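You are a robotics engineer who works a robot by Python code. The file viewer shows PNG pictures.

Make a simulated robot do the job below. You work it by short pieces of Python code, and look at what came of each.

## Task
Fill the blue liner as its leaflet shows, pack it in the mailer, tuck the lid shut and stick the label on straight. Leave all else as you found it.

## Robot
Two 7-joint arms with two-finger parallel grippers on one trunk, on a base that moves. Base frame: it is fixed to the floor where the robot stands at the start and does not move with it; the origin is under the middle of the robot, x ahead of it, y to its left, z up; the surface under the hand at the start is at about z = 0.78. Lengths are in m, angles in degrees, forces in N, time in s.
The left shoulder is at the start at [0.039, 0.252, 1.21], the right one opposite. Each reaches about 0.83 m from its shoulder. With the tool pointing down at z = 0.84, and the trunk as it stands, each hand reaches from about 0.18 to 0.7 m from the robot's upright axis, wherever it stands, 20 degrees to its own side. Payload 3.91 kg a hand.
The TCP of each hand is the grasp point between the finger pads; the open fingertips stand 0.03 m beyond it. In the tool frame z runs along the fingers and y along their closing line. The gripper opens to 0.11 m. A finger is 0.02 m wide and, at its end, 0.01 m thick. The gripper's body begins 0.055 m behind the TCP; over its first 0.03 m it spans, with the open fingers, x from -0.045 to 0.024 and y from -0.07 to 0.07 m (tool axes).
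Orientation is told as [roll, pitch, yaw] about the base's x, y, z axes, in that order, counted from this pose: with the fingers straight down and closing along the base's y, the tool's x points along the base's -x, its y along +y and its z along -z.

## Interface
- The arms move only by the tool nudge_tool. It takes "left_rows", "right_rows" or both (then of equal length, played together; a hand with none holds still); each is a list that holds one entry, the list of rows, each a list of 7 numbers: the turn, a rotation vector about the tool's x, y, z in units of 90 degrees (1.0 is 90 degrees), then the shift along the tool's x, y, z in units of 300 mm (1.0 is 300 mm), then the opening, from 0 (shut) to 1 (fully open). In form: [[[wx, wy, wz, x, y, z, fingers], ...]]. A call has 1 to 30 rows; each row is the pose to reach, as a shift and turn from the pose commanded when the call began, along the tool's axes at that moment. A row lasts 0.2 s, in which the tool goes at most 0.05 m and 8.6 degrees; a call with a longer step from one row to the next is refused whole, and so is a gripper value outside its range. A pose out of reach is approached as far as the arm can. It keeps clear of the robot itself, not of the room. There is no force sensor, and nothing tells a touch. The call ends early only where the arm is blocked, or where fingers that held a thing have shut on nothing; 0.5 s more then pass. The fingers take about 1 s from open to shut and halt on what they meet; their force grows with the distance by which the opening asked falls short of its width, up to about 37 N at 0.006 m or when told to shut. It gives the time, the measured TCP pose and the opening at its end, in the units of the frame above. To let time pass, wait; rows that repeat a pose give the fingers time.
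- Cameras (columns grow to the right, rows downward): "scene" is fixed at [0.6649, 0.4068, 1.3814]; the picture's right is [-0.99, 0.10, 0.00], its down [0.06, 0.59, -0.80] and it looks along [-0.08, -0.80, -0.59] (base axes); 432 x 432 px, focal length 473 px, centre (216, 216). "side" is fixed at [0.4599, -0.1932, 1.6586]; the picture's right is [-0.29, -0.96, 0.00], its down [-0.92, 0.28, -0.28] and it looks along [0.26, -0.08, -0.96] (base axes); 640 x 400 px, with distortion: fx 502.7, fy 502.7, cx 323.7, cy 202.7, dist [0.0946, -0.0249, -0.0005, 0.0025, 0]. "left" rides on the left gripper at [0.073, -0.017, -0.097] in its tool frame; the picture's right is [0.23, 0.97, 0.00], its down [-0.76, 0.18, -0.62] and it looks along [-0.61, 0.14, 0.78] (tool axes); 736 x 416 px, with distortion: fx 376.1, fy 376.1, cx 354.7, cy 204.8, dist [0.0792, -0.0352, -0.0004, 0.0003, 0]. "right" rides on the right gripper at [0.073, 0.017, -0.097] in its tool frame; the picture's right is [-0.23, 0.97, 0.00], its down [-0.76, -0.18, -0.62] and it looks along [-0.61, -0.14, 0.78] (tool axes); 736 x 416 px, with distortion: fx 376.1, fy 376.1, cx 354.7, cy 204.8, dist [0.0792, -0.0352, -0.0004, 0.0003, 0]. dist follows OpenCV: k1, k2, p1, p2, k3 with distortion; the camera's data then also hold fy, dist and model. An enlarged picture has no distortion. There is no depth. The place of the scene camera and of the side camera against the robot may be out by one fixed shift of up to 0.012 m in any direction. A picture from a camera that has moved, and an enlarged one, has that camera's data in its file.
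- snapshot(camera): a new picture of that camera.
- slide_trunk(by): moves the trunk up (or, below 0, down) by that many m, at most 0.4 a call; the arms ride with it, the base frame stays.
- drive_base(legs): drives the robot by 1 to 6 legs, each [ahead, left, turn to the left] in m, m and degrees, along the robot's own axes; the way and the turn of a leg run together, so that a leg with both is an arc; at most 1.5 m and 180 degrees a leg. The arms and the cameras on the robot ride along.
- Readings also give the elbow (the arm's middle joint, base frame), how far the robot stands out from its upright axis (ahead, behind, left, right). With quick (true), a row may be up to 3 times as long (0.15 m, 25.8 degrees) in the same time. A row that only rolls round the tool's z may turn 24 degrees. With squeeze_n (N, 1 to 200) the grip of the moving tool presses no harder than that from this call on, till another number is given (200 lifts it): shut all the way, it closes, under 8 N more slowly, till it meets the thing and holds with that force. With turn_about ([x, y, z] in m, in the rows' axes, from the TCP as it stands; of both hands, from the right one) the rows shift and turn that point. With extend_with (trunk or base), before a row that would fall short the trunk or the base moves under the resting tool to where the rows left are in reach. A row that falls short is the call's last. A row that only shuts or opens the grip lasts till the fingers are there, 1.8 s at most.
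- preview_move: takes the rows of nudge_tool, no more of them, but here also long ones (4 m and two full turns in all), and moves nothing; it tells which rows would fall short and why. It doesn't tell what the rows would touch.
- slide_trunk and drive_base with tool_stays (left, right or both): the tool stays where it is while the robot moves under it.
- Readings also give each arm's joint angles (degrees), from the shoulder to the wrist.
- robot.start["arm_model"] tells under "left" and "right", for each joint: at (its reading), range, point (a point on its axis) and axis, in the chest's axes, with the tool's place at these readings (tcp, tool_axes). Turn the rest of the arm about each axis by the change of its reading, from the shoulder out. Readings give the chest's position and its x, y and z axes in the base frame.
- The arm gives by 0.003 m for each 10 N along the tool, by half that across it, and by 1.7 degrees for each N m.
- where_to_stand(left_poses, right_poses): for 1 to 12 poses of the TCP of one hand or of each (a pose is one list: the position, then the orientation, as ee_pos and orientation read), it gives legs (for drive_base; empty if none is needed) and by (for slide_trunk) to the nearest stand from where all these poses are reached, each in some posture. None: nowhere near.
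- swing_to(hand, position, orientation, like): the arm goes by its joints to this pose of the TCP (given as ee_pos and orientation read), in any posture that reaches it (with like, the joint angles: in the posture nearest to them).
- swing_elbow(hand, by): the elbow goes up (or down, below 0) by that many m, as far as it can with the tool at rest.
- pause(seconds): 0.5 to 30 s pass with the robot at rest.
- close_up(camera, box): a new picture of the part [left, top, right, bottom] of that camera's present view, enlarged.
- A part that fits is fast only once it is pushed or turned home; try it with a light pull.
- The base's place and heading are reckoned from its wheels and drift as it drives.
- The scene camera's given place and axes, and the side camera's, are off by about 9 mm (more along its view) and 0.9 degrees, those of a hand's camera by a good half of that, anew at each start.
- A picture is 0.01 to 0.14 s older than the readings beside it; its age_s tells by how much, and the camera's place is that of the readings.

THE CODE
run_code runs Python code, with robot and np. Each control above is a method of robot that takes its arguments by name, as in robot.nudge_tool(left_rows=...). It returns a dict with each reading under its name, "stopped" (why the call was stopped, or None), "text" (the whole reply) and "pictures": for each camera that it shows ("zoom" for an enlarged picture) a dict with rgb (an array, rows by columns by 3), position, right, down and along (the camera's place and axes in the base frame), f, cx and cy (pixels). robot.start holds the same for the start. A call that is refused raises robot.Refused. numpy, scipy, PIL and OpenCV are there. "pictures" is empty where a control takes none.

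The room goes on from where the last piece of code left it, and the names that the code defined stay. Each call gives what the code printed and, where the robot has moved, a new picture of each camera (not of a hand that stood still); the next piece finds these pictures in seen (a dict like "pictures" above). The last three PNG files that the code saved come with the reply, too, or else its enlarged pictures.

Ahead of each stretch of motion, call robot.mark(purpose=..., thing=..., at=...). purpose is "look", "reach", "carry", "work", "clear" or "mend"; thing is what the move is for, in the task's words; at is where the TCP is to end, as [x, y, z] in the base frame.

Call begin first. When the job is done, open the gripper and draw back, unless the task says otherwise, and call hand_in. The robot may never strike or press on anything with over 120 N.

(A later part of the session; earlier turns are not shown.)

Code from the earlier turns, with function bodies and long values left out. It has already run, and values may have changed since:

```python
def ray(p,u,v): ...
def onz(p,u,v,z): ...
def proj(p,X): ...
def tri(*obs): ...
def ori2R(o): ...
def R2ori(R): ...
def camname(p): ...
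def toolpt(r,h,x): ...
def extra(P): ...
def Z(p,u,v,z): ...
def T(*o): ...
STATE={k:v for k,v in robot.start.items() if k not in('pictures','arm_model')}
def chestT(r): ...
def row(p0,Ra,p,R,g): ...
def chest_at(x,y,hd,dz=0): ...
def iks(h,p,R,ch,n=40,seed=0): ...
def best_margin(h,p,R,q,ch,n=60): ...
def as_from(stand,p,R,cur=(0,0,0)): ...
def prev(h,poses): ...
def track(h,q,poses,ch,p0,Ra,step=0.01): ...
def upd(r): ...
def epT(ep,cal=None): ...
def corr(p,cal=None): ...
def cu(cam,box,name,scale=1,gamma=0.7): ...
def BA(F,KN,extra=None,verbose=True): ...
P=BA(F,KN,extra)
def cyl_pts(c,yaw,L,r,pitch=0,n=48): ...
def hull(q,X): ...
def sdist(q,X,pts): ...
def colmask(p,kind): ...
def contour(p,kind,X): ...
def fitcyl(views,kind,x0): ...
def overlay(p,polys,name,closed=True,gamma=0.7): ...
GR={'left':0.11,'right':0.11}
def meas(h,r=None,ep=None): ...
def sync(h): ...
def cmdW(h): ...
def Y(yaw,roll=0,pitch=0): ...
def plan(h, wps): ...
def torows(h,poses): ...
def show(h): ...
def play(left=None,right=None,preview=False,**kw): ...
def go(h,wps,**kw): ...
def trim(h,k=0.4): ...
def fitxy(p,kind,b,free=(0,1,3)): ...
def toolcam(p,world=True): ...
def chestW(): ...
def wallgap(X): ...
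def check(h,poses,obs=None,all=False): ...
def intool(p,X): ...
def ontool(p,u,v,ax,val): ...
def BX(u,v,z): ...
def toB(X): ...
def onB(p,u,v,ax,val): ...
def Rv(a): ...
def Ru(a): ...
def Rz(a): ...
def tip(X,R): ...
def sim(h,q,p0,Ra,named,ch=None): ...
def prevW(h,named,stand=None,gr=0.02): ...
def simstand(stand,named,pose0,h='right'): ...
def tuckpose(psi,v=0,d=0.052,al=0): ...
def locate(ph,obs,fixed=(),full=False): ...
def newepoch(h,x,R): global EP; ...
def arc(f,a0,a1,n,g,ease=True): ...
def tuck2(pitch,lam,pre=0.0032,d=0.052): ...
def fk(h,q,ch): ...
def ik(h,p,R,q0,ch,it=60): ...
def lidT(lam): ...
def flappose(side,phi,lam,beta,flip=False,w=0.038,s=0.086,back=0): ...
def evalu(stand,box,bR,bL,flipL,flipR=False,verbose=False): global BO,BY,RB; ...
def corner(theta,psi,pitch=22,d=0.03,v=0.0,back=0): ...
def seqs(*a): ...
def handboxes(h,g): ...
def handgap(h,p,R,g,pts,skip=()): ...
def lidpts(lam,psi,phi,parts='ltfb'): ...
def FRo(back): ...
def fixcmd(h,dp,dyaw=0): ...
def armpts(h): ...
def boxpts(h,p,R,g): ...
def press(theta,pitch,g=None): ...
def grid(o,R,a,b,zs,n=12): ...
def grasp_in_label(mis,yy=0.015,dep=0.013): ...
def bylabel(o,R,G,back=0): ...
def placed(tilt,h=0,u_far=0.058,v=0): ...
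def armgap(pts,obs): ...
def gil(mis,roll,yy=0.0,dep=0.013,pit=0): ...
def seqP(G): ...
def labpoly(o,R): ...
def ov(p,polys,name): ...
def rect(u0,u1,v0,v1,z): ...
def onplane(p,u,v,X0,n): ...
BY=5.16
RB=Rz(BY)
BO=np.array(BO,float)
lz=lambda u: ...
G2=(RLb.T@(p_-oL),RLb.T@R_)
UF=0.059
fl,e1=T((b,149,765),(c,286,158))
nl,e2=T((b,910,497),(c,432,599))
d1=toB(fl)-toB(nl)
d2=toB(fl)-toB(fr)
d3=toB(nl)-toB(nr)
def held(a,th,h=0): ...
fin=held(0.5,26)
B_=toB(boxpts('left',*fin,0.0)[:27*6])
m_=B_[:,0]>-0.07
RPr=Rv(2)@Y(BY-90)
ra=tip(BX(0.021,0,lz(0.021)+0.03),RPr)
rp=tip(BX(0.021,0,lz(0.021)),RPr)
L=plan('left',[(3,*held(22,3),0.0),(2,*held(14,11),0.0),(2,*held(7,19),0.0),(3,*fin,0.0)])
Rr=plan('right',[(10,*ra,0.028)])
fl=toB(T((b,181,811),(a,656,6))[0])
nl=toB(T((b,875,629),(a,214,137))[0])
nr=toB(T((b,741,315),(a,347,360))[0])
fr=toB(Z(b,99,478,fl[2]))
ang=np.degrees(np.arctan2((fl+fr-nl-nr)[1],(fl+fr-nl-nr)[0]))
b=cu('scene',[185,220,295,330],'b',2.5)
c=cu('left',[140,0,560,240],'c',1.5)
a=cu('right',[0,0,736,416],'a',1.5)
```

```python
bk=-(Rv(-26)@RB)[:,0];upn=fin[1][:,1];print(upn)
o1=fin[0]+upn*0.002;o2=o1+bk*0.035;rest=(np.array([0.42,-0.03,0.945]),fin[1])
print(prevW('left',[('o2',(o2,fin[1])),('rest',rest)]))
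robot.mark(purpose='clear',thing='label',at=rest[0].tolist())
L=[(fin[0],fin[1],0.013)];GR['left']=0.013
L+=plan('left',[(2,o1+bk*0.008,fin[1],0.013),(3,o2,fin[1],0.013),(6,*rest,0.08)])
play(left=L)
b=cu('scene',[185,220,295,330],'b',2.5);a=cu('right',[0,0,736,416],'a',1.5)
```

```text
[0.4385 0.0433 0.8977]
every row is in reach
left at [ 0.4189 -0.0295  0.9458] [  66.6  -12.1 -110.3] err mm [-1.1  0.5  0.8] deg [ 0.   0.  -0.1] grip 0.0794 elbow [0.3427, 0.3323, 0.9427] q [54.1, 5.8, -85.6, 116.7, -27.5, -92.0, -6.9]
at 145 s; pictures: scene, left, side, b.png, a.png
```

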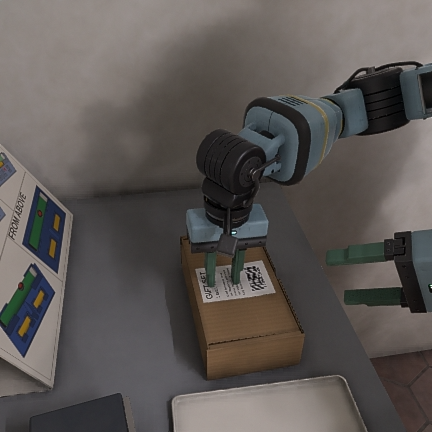

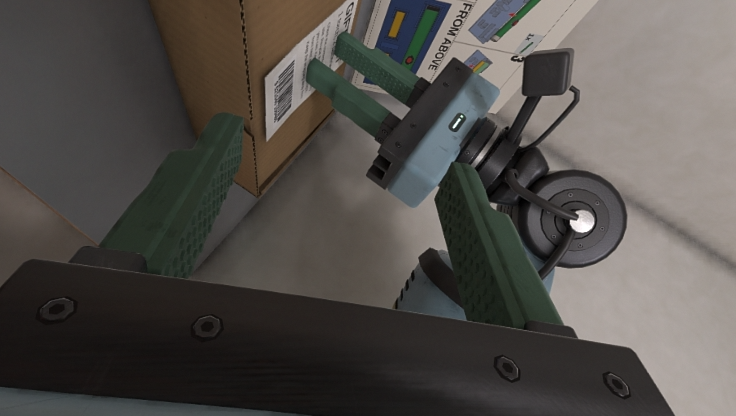

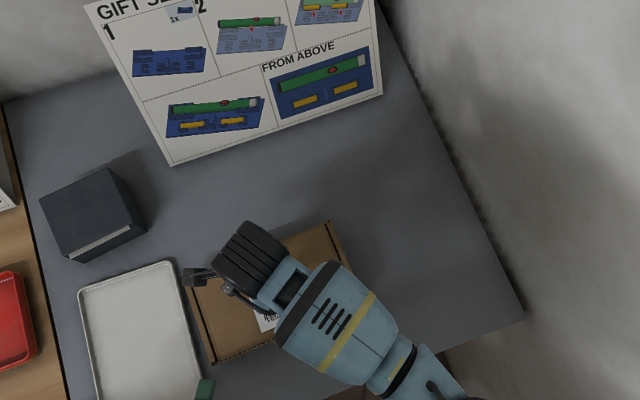

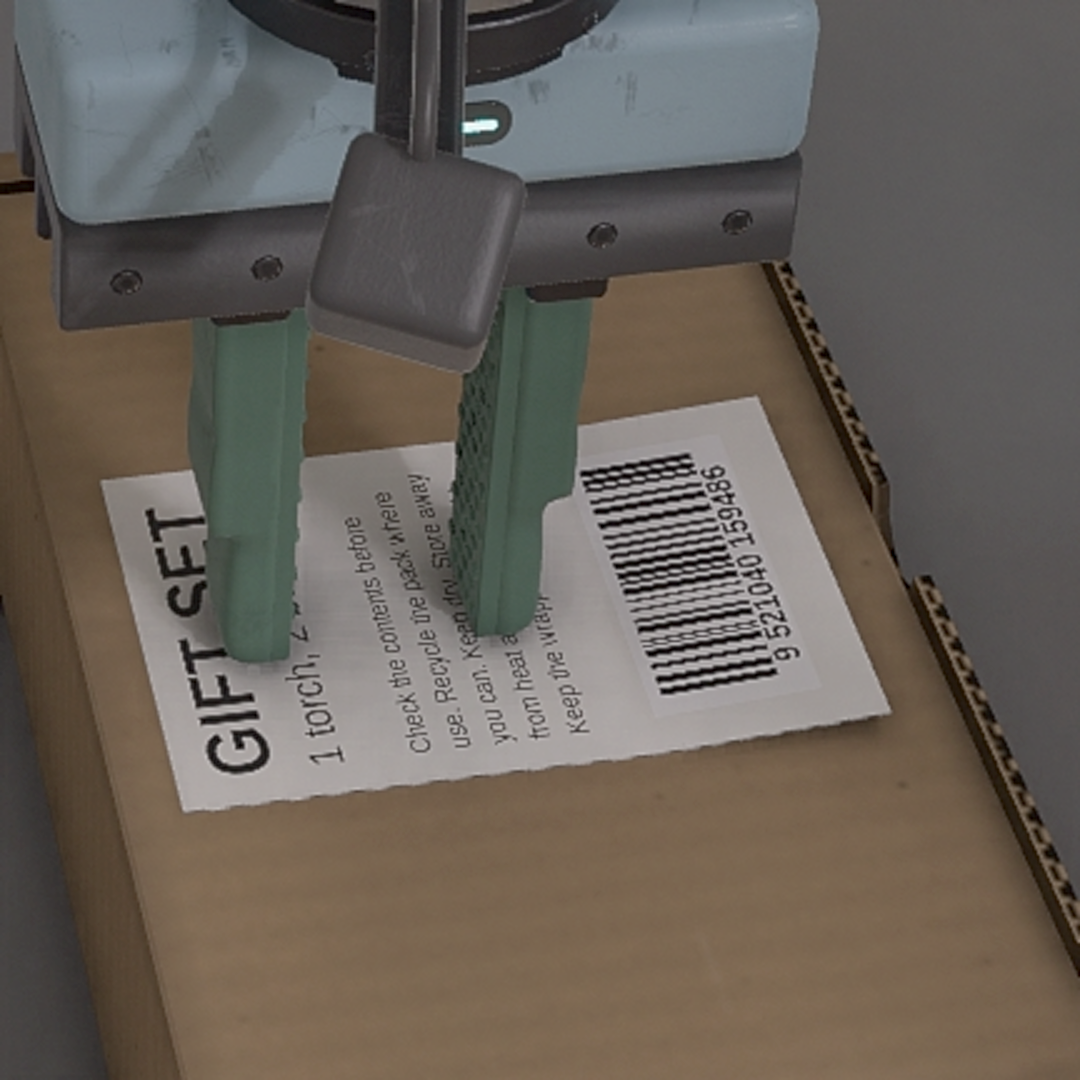

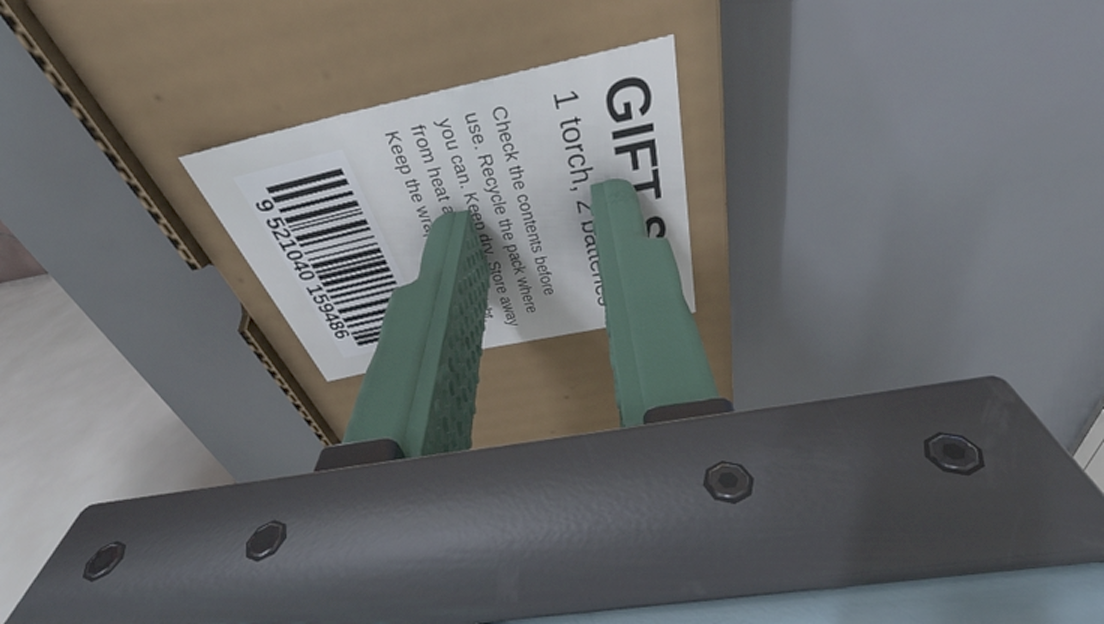

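```python
c=cu('left',[220,20,380,160],'c',1.5)
r2=tip(BX(-0.034,0.001,lz(-0.034)),RPr)
ps=plan('right',[(2,rp[0]+[-0.002,0,0.012],RPr,0.028),(3,r2[0]+[0.003,0,0.014],RPr,0.014),(2,r2[0]+[0,0,0.003],RPr,0.014),(2,r2[0]+[0,0,-0.0018],RPr,0.014),(2,None,None,None)])
OL=boxpts('left',*rest,0.08);print(min(handgap('right',p,R,g,OL)[0] for p,R,g in ps));check('right',ps,obs=OL)
robot.mark(purpose='work',thing='label',at=r2[0].tolist())
play(right=ps)
b=cu('scene',[185,220,295,330],'b',2.5);a=cu('left',[220,20,380,160],'a',1.5)
```

```text
0.048
min lid gap 0.083 wall gap 0.135 max err 0.0003 end q [  76.   34.  -69.   93. -118.   91.  -52.] elbow [ 0.2804 -0.3343  1.0619]
right at [ 0.5275 -0.1416  0.8772] [  2.2  -0.1 -85. ] err mm [-0.9 -0.4  2.8] deg [-0.1 -0.2 -0.2] grip 0.014 elbow [0.2759, -0.3375, 1.0603] q [75.2, 33.5, -67.8, 93.2, -118.2, 92.1, -51.6]
at 148 s; pictures: scene, right, side, c.png, b.png, a.png
```

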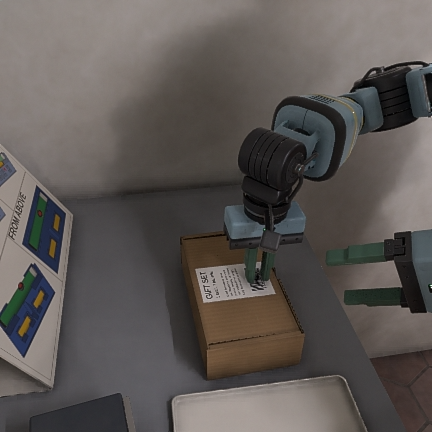

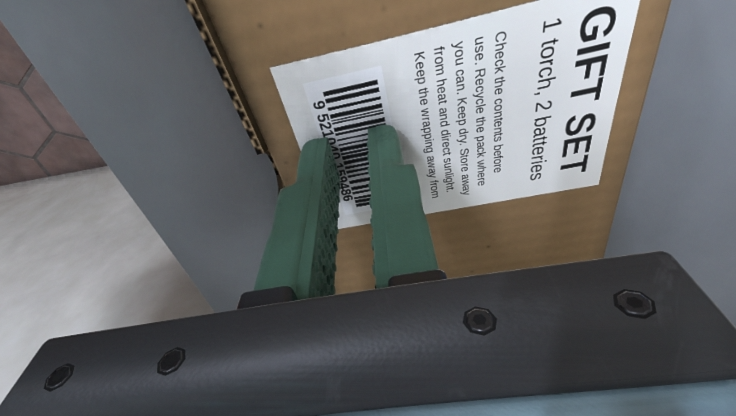

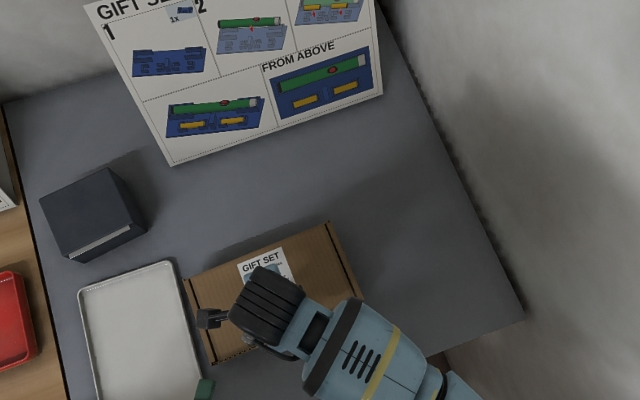

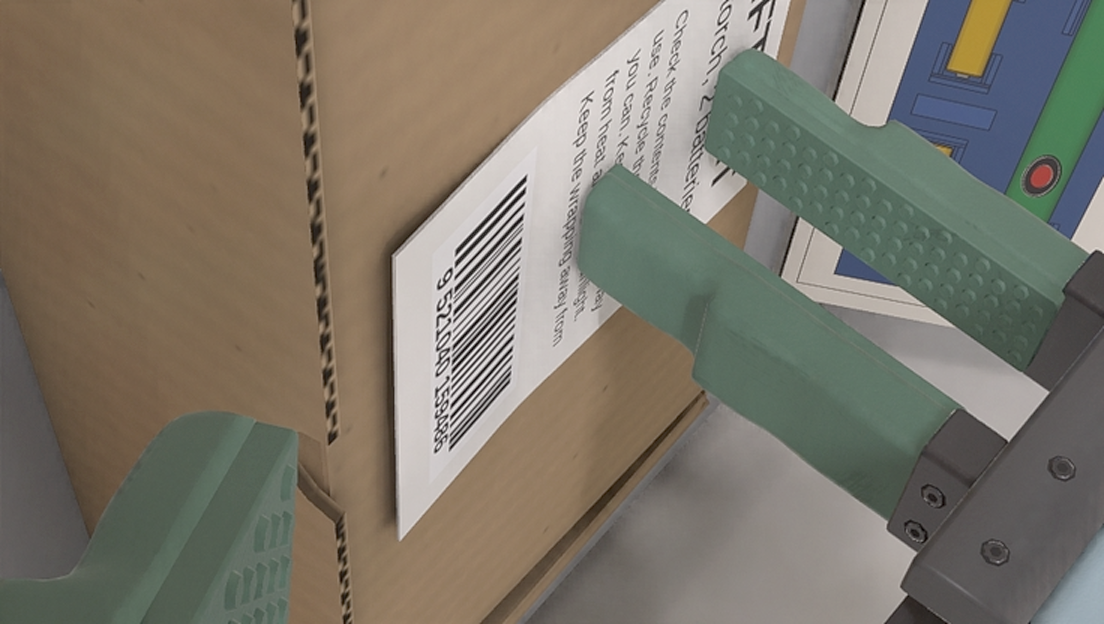

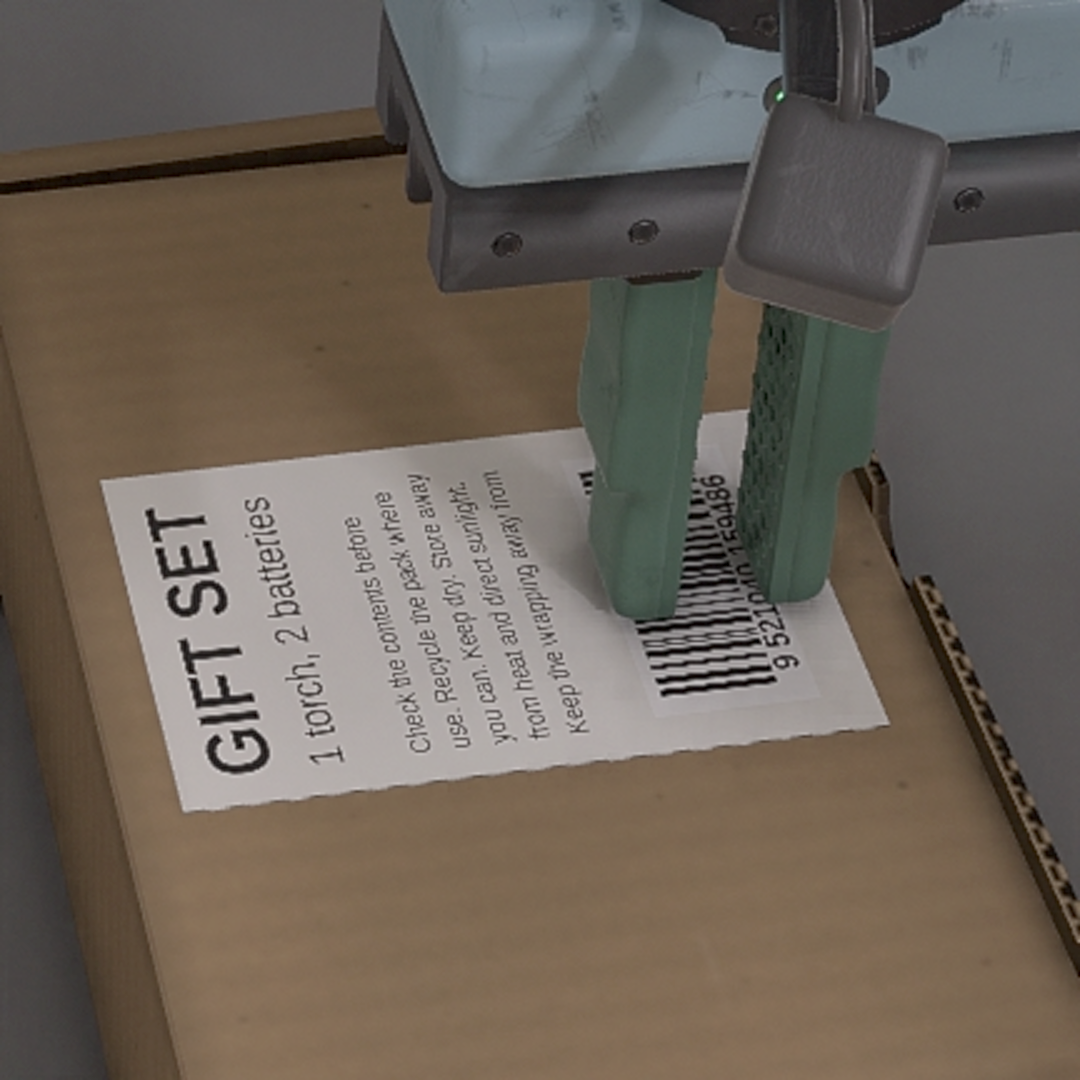

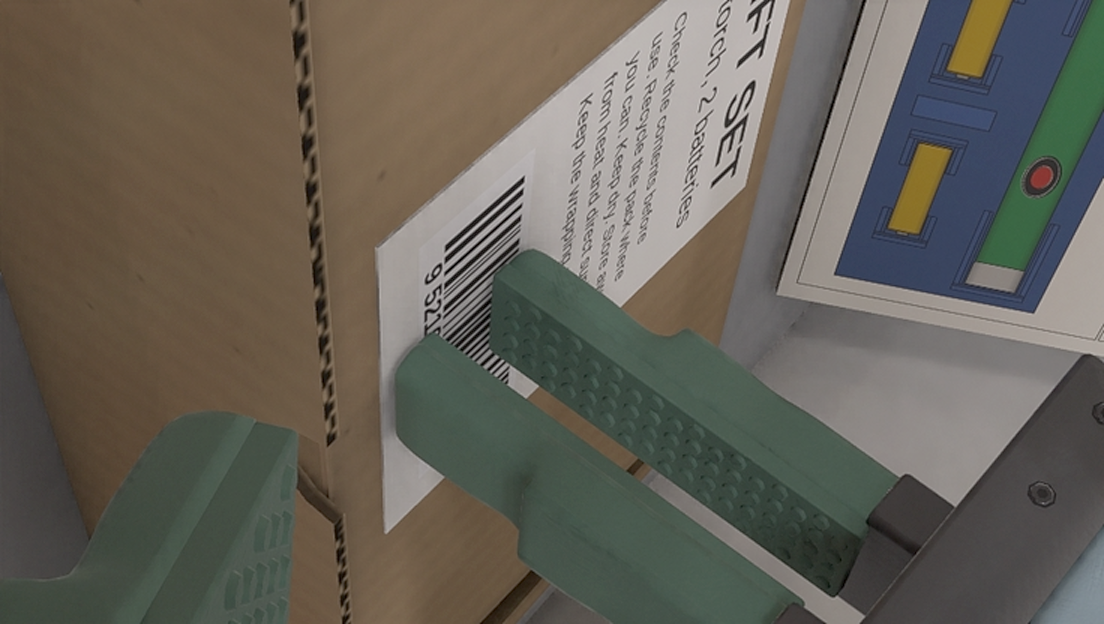

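```python
rrest=(np.array([0.45,-0.25,1.0]),Y(BY-90))
robot.mark(purpose='clear',thing='label',at=rrest[0].tolist())
go('right',[(4,r2[0]+[-0.003,-0.008,0.04],RPr,0.014)])
b=cu('scene',[185,220,295,330],'b',2.5);a=cu('left',[220,20,380,160],'a',1.5);c=cu('right',[0,0,736,416],'c',1.5)
```

```text
right at [ 0.5261 -0.1503  0.9143] [  2.2  -0.2 -85. ] err mm [ 0.8 -1.1 -1.9] deg [-0.2 -0.2 -0.2] grip 0.0139 elbow [0.2763, -0.3448, 1.0758] q [78.0, 35.3, -66.1, 96.4, -115.2, 96.0, -50.8]
at 149 s; pictures: scene, right, side, b.png, a.png, c.png
```

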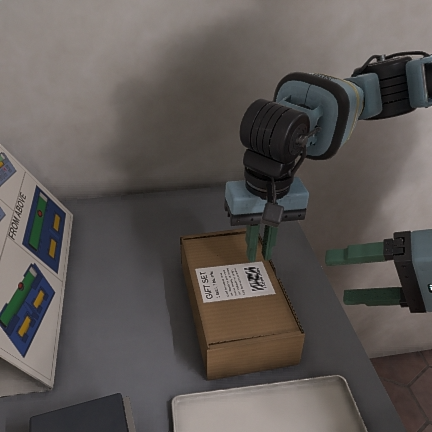

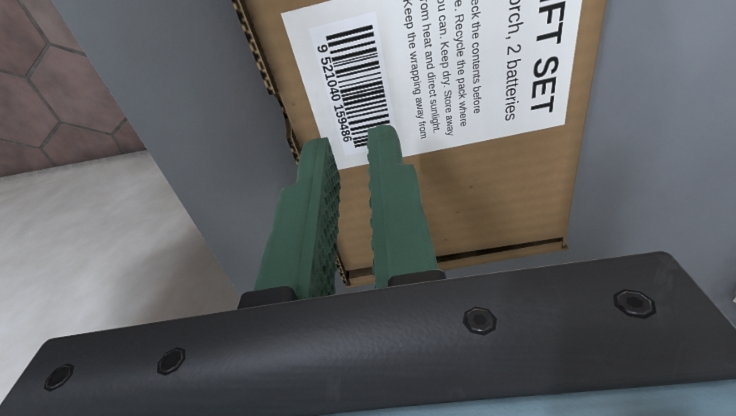

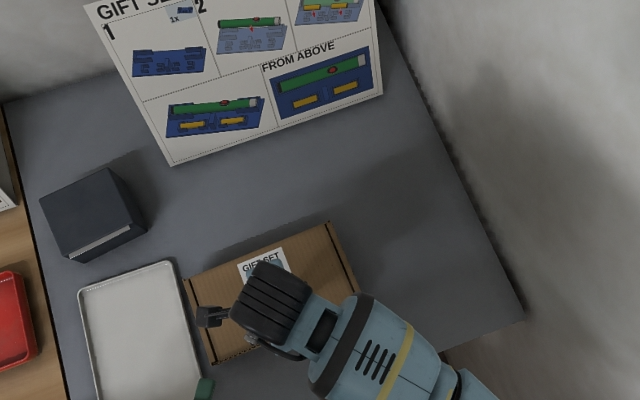

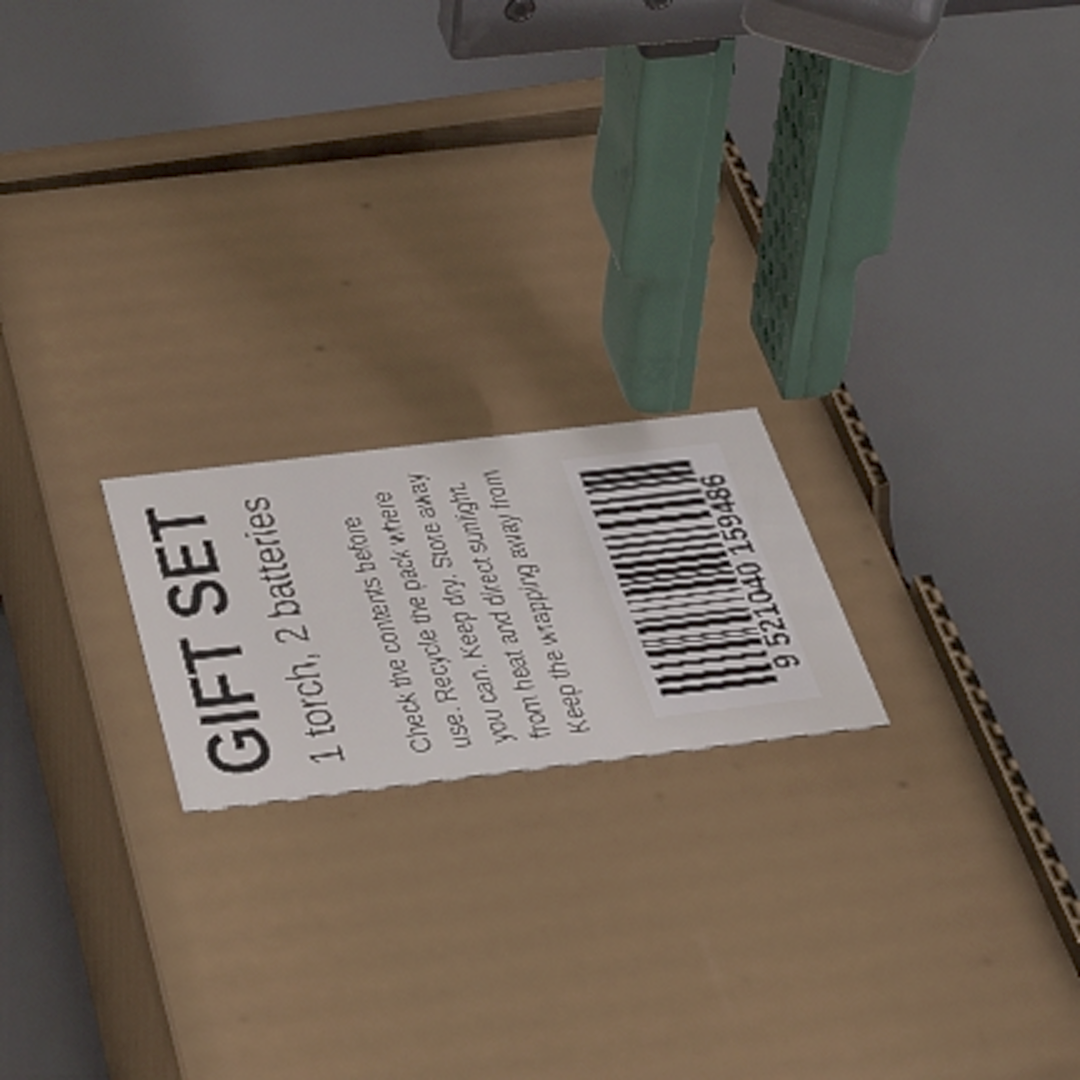

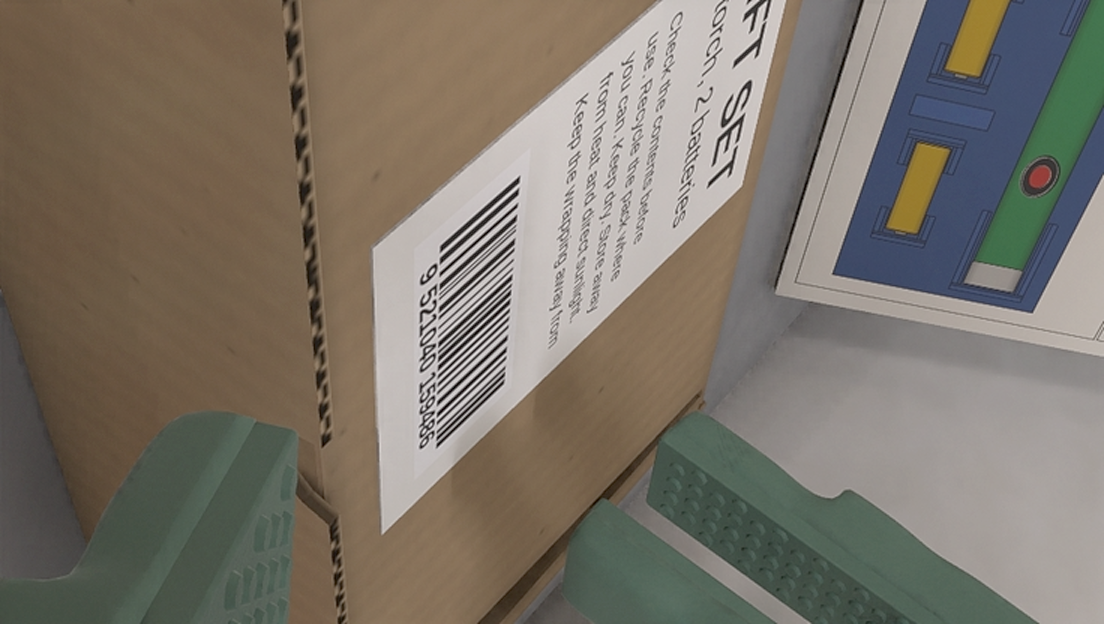

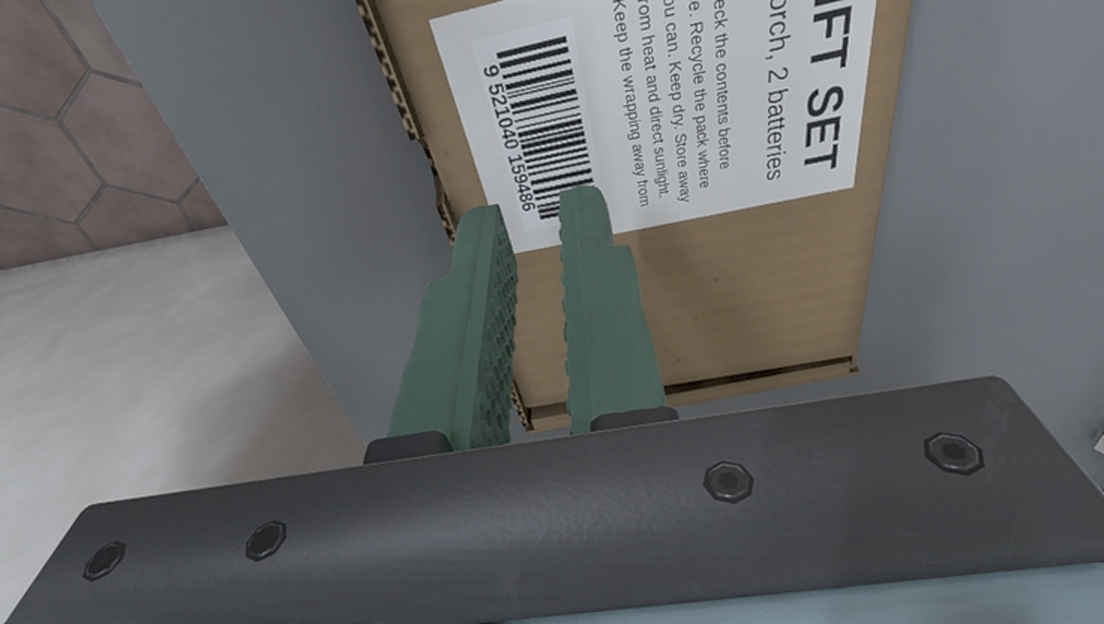

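```python
pts_=[toB(onplane(b,*uv,BX(0,0,lz(0)+0.0005),RB@np.array([-0.035,0,1]))) for uv in((101,480),(183,812),(890,723),(758,407))]
print(np.round(pts_,4));d_=pts_[0]+pts_[1]-pts_[2]-pts_[3];print('skew',np.degrees(np.arctan2(d_[1],d_[0])))
O0=np.mean([P[k] for k in('FLt','FRt','BLt','BRt')],0);O0[2]=0;print(O0,O0-BO)
cB=np.array([0.015,0.062,lz(0.015)])
d0=tip(BX(*cB),RPr);dR=Rz(3.3-BY);d1=tip(O0+Rz(3.3)@cB,dR@RPr)
rrest=(d1[0]+[-0.02,0.0,0.11],d1[1])
pR,RR=cmdW('right')
S=[('d0',d0),('d1',d1),('rest',rrest)]
sim('right',STATE['right_joint angles'],pR,RR,S);print(prevW('right',S,gr=0.06))
ps=plan('right',[(4,d0[0]+[0,0,0.015],RPr,0.06),(3,d0[0],RPr,0.06),(12,*d1,0.06)])
print(min(handgap('right',p,R,g,OL)[0] for p,R,g in ps));check('right',ps,obs=OL)
```

```text
[[ 0.0583 -0.0363  0.8499]
 [ 0.0585  0.0397  0.8499]
 [-0.055   0.0394  0.846 ]
 [-0.0555 -0.0365  0.846 ]]
skew 0.15159319159696516
[ 0.5137 -0.3173  0.    ] [-0.0496 -0.1782  0.    ]
      d0 0.0 [  79   21  -70   81 -120   92  -51] elb [ 0.33 -0.27  1.06] wr [ 0.56 -0.08  1.07] wall 0.197
      d1 0.0 [  74   45  -65   90 -114   88  -63] elb [ 0.24 -0.38  1.08] wr [ 0.52 -0.25  1.07] wall 0.09
    rest 0.0 [  82   50  -60  101 -106  100  -59] elb [ 0.23 -0.4   1.12] wr [ 0.5  -0.25  1.18] wall 0.07
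every row is in reach
0.045
min lid gap 0.055 wall gap 0.09 max err 0.0003 end q [  75.   45.  -65.   90. -114.   88.  -63.] elbow [ 0.2371 -0.3836  1.0794]
at 149 s; pictures: scene, side
```

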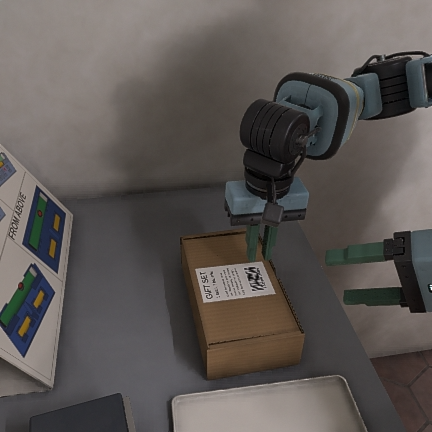

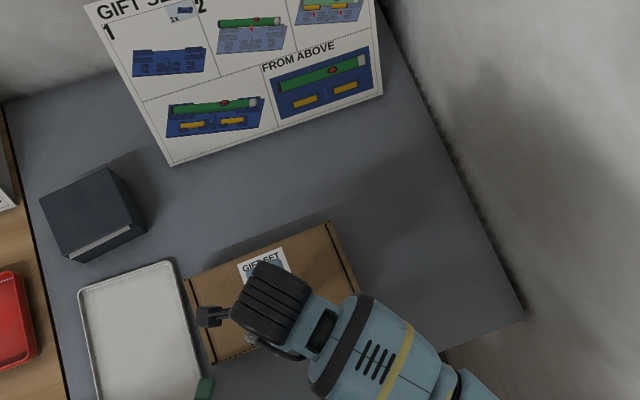

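```python
cB=np.array([0.016,0.066,lz(0.016)-0.002])
d0=tip(BX(*cB),RPr);d1=tip(O0+Rz(3.3)@cB,dR@RPr)
robot.mark(purpose='reach',thing='mailer',at=d0[0].tolist())
go('right',[(5,d0[0]+[-0.002,-0.003,0.014],RPr,0.06),(3,d0[0],RPr,0.06)])
robot.mark(purpose='carry',thing='mailer',at=d1[0].tolist())
go('right',[(2,d0[0]+(d1[0]-d0[0])*0.06,RPr,0.06),(11,*d1,0.06)])
```

```text
right at [ 0.5724 -0.0734  0.8787] [  2.   -0.2 -85.1] err mm [ 0.2 -1.3  2.8] deg [-0.2 -0.  -0.3] grip 0.0599 elbow [0.3218, -0.2704, 1.0641] q [79.4, 19.9, -70.2, 79.4, -119.4, 92.0, -51.0]
right at [ 0.5275 -0.2467  0.8789] [  2.1   0.1 -86.6] err mm [2.7 3.8 3. ] deg [ 0.1 -0.1  0.1] grip 0.0597 elbow [0.237, -0.3815, 1.083] q [75.6, 44.2, -66.3, 89.6, -113.4, 87.8, -62.7]
at 154 s; pictures: scene, right, side
```

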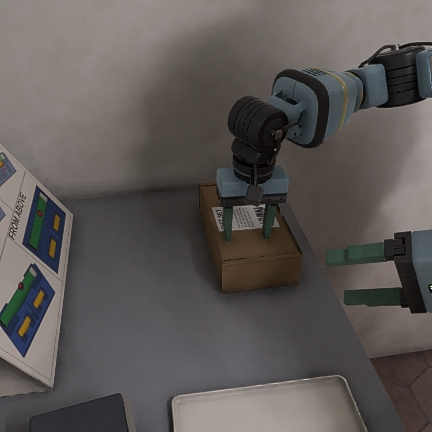

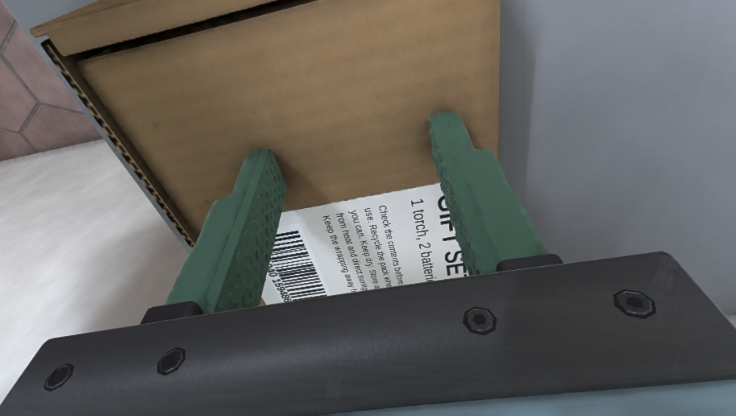

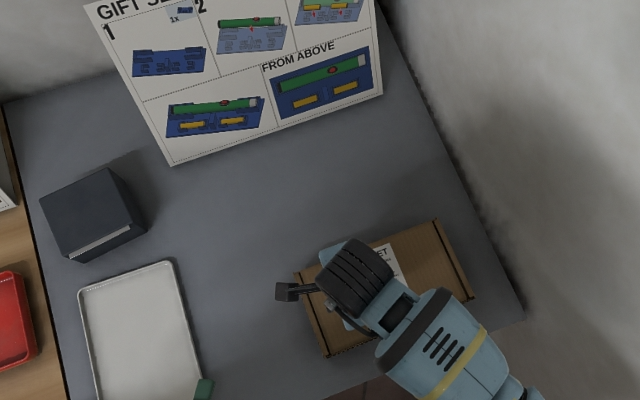

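```python
rrest=(np.array([0.465,-0.215,1.01]),d1[1])
ps=plan('right',[(3,d1[0]+[0.001,0.003,0.025],None,0.06),(6,*rrest,0.11)])
print(min(handgap('right',p,R,g,OL)[0] for p,R,g in ps));check('right',ps,obs=OL)
robot.mark(purpose='clear',thing='mailer',at=rrest[0].tolist())
play(right=ps)
b=cu('scene',[190,175,315,300],'b',2.5);a=cu('right',[0,0,736,416],'a',1.5);c=cu('side',[0,0,640,400],'c',1.8)
ov(b,[[P[k] for k in('FLt','FRt','BRt','BLt')]],'b')
```

```text
0.108
min lid gap 0.173 wall gap 0.067 max err 0.0002 end q [  83.   51.  -60.  112. -102.  103.  -48.] elbow [ 0.2275 -0.4069  1.1271]
right at [ 0.4626 -0.214   1.0082] [  2.   -0.2 -86.8] err mm [-2.4  1.  -1.8] deg [-0.2 -0.  -0.1] grip 0.1102 elbow [0.2262, -0.4123, 1.1258] q [83.0, 50.9, -60.1, 112.3, -102.4, 103.4, -47.9]
at 156 s; pictures: scene, right, side, a.png, c.png, b.png
```

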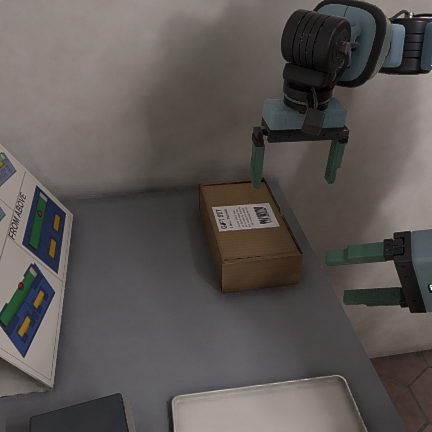

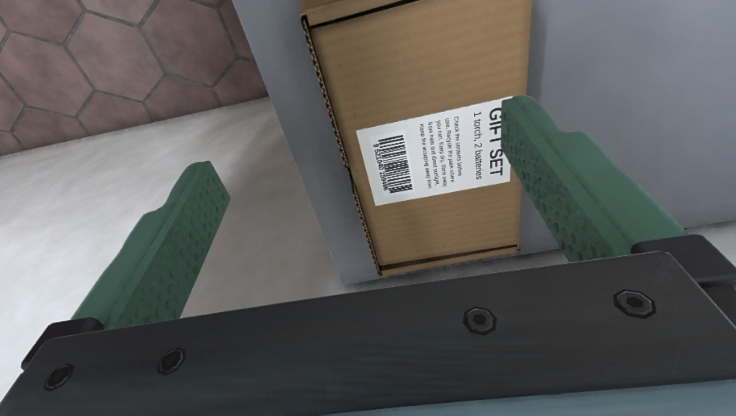

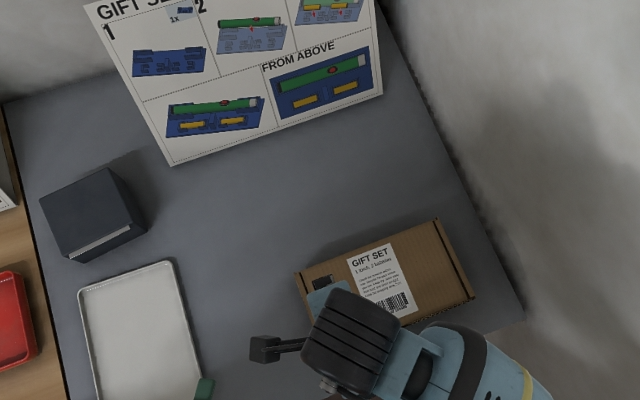

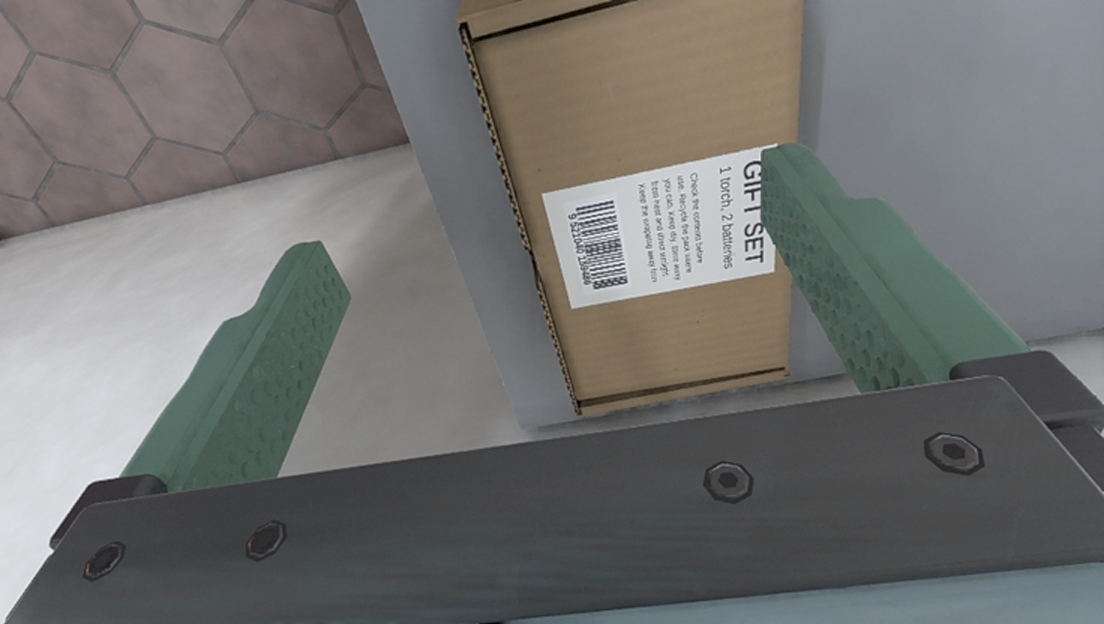

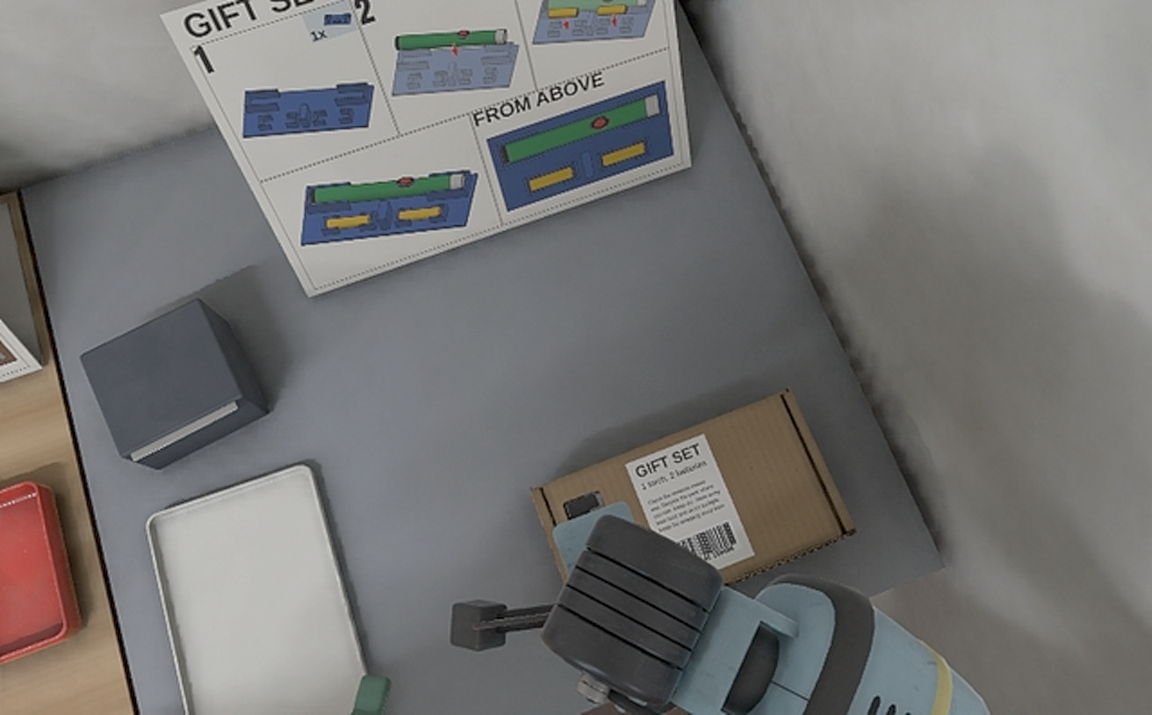

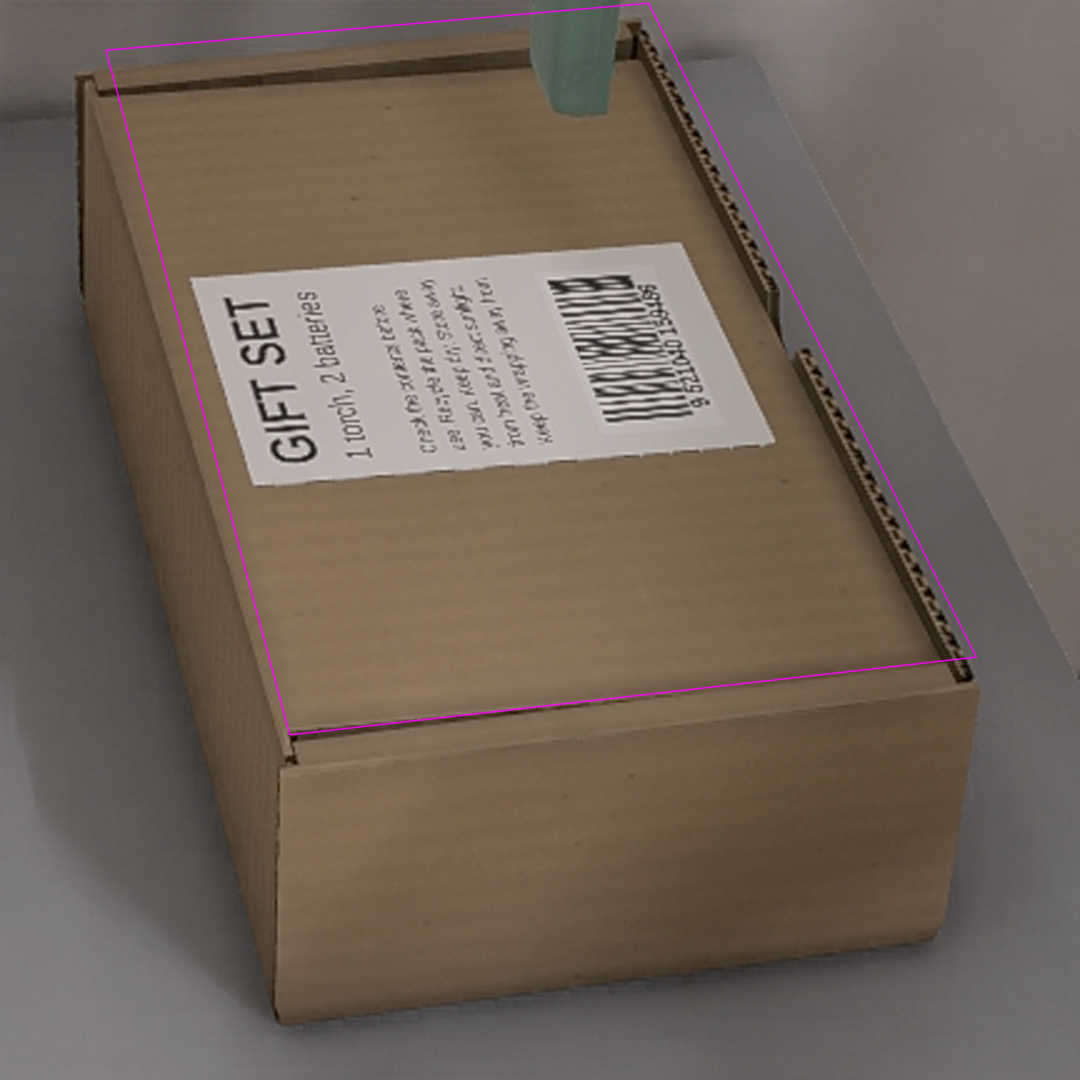

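Request:
hand_in()

```text
Handed in.
```

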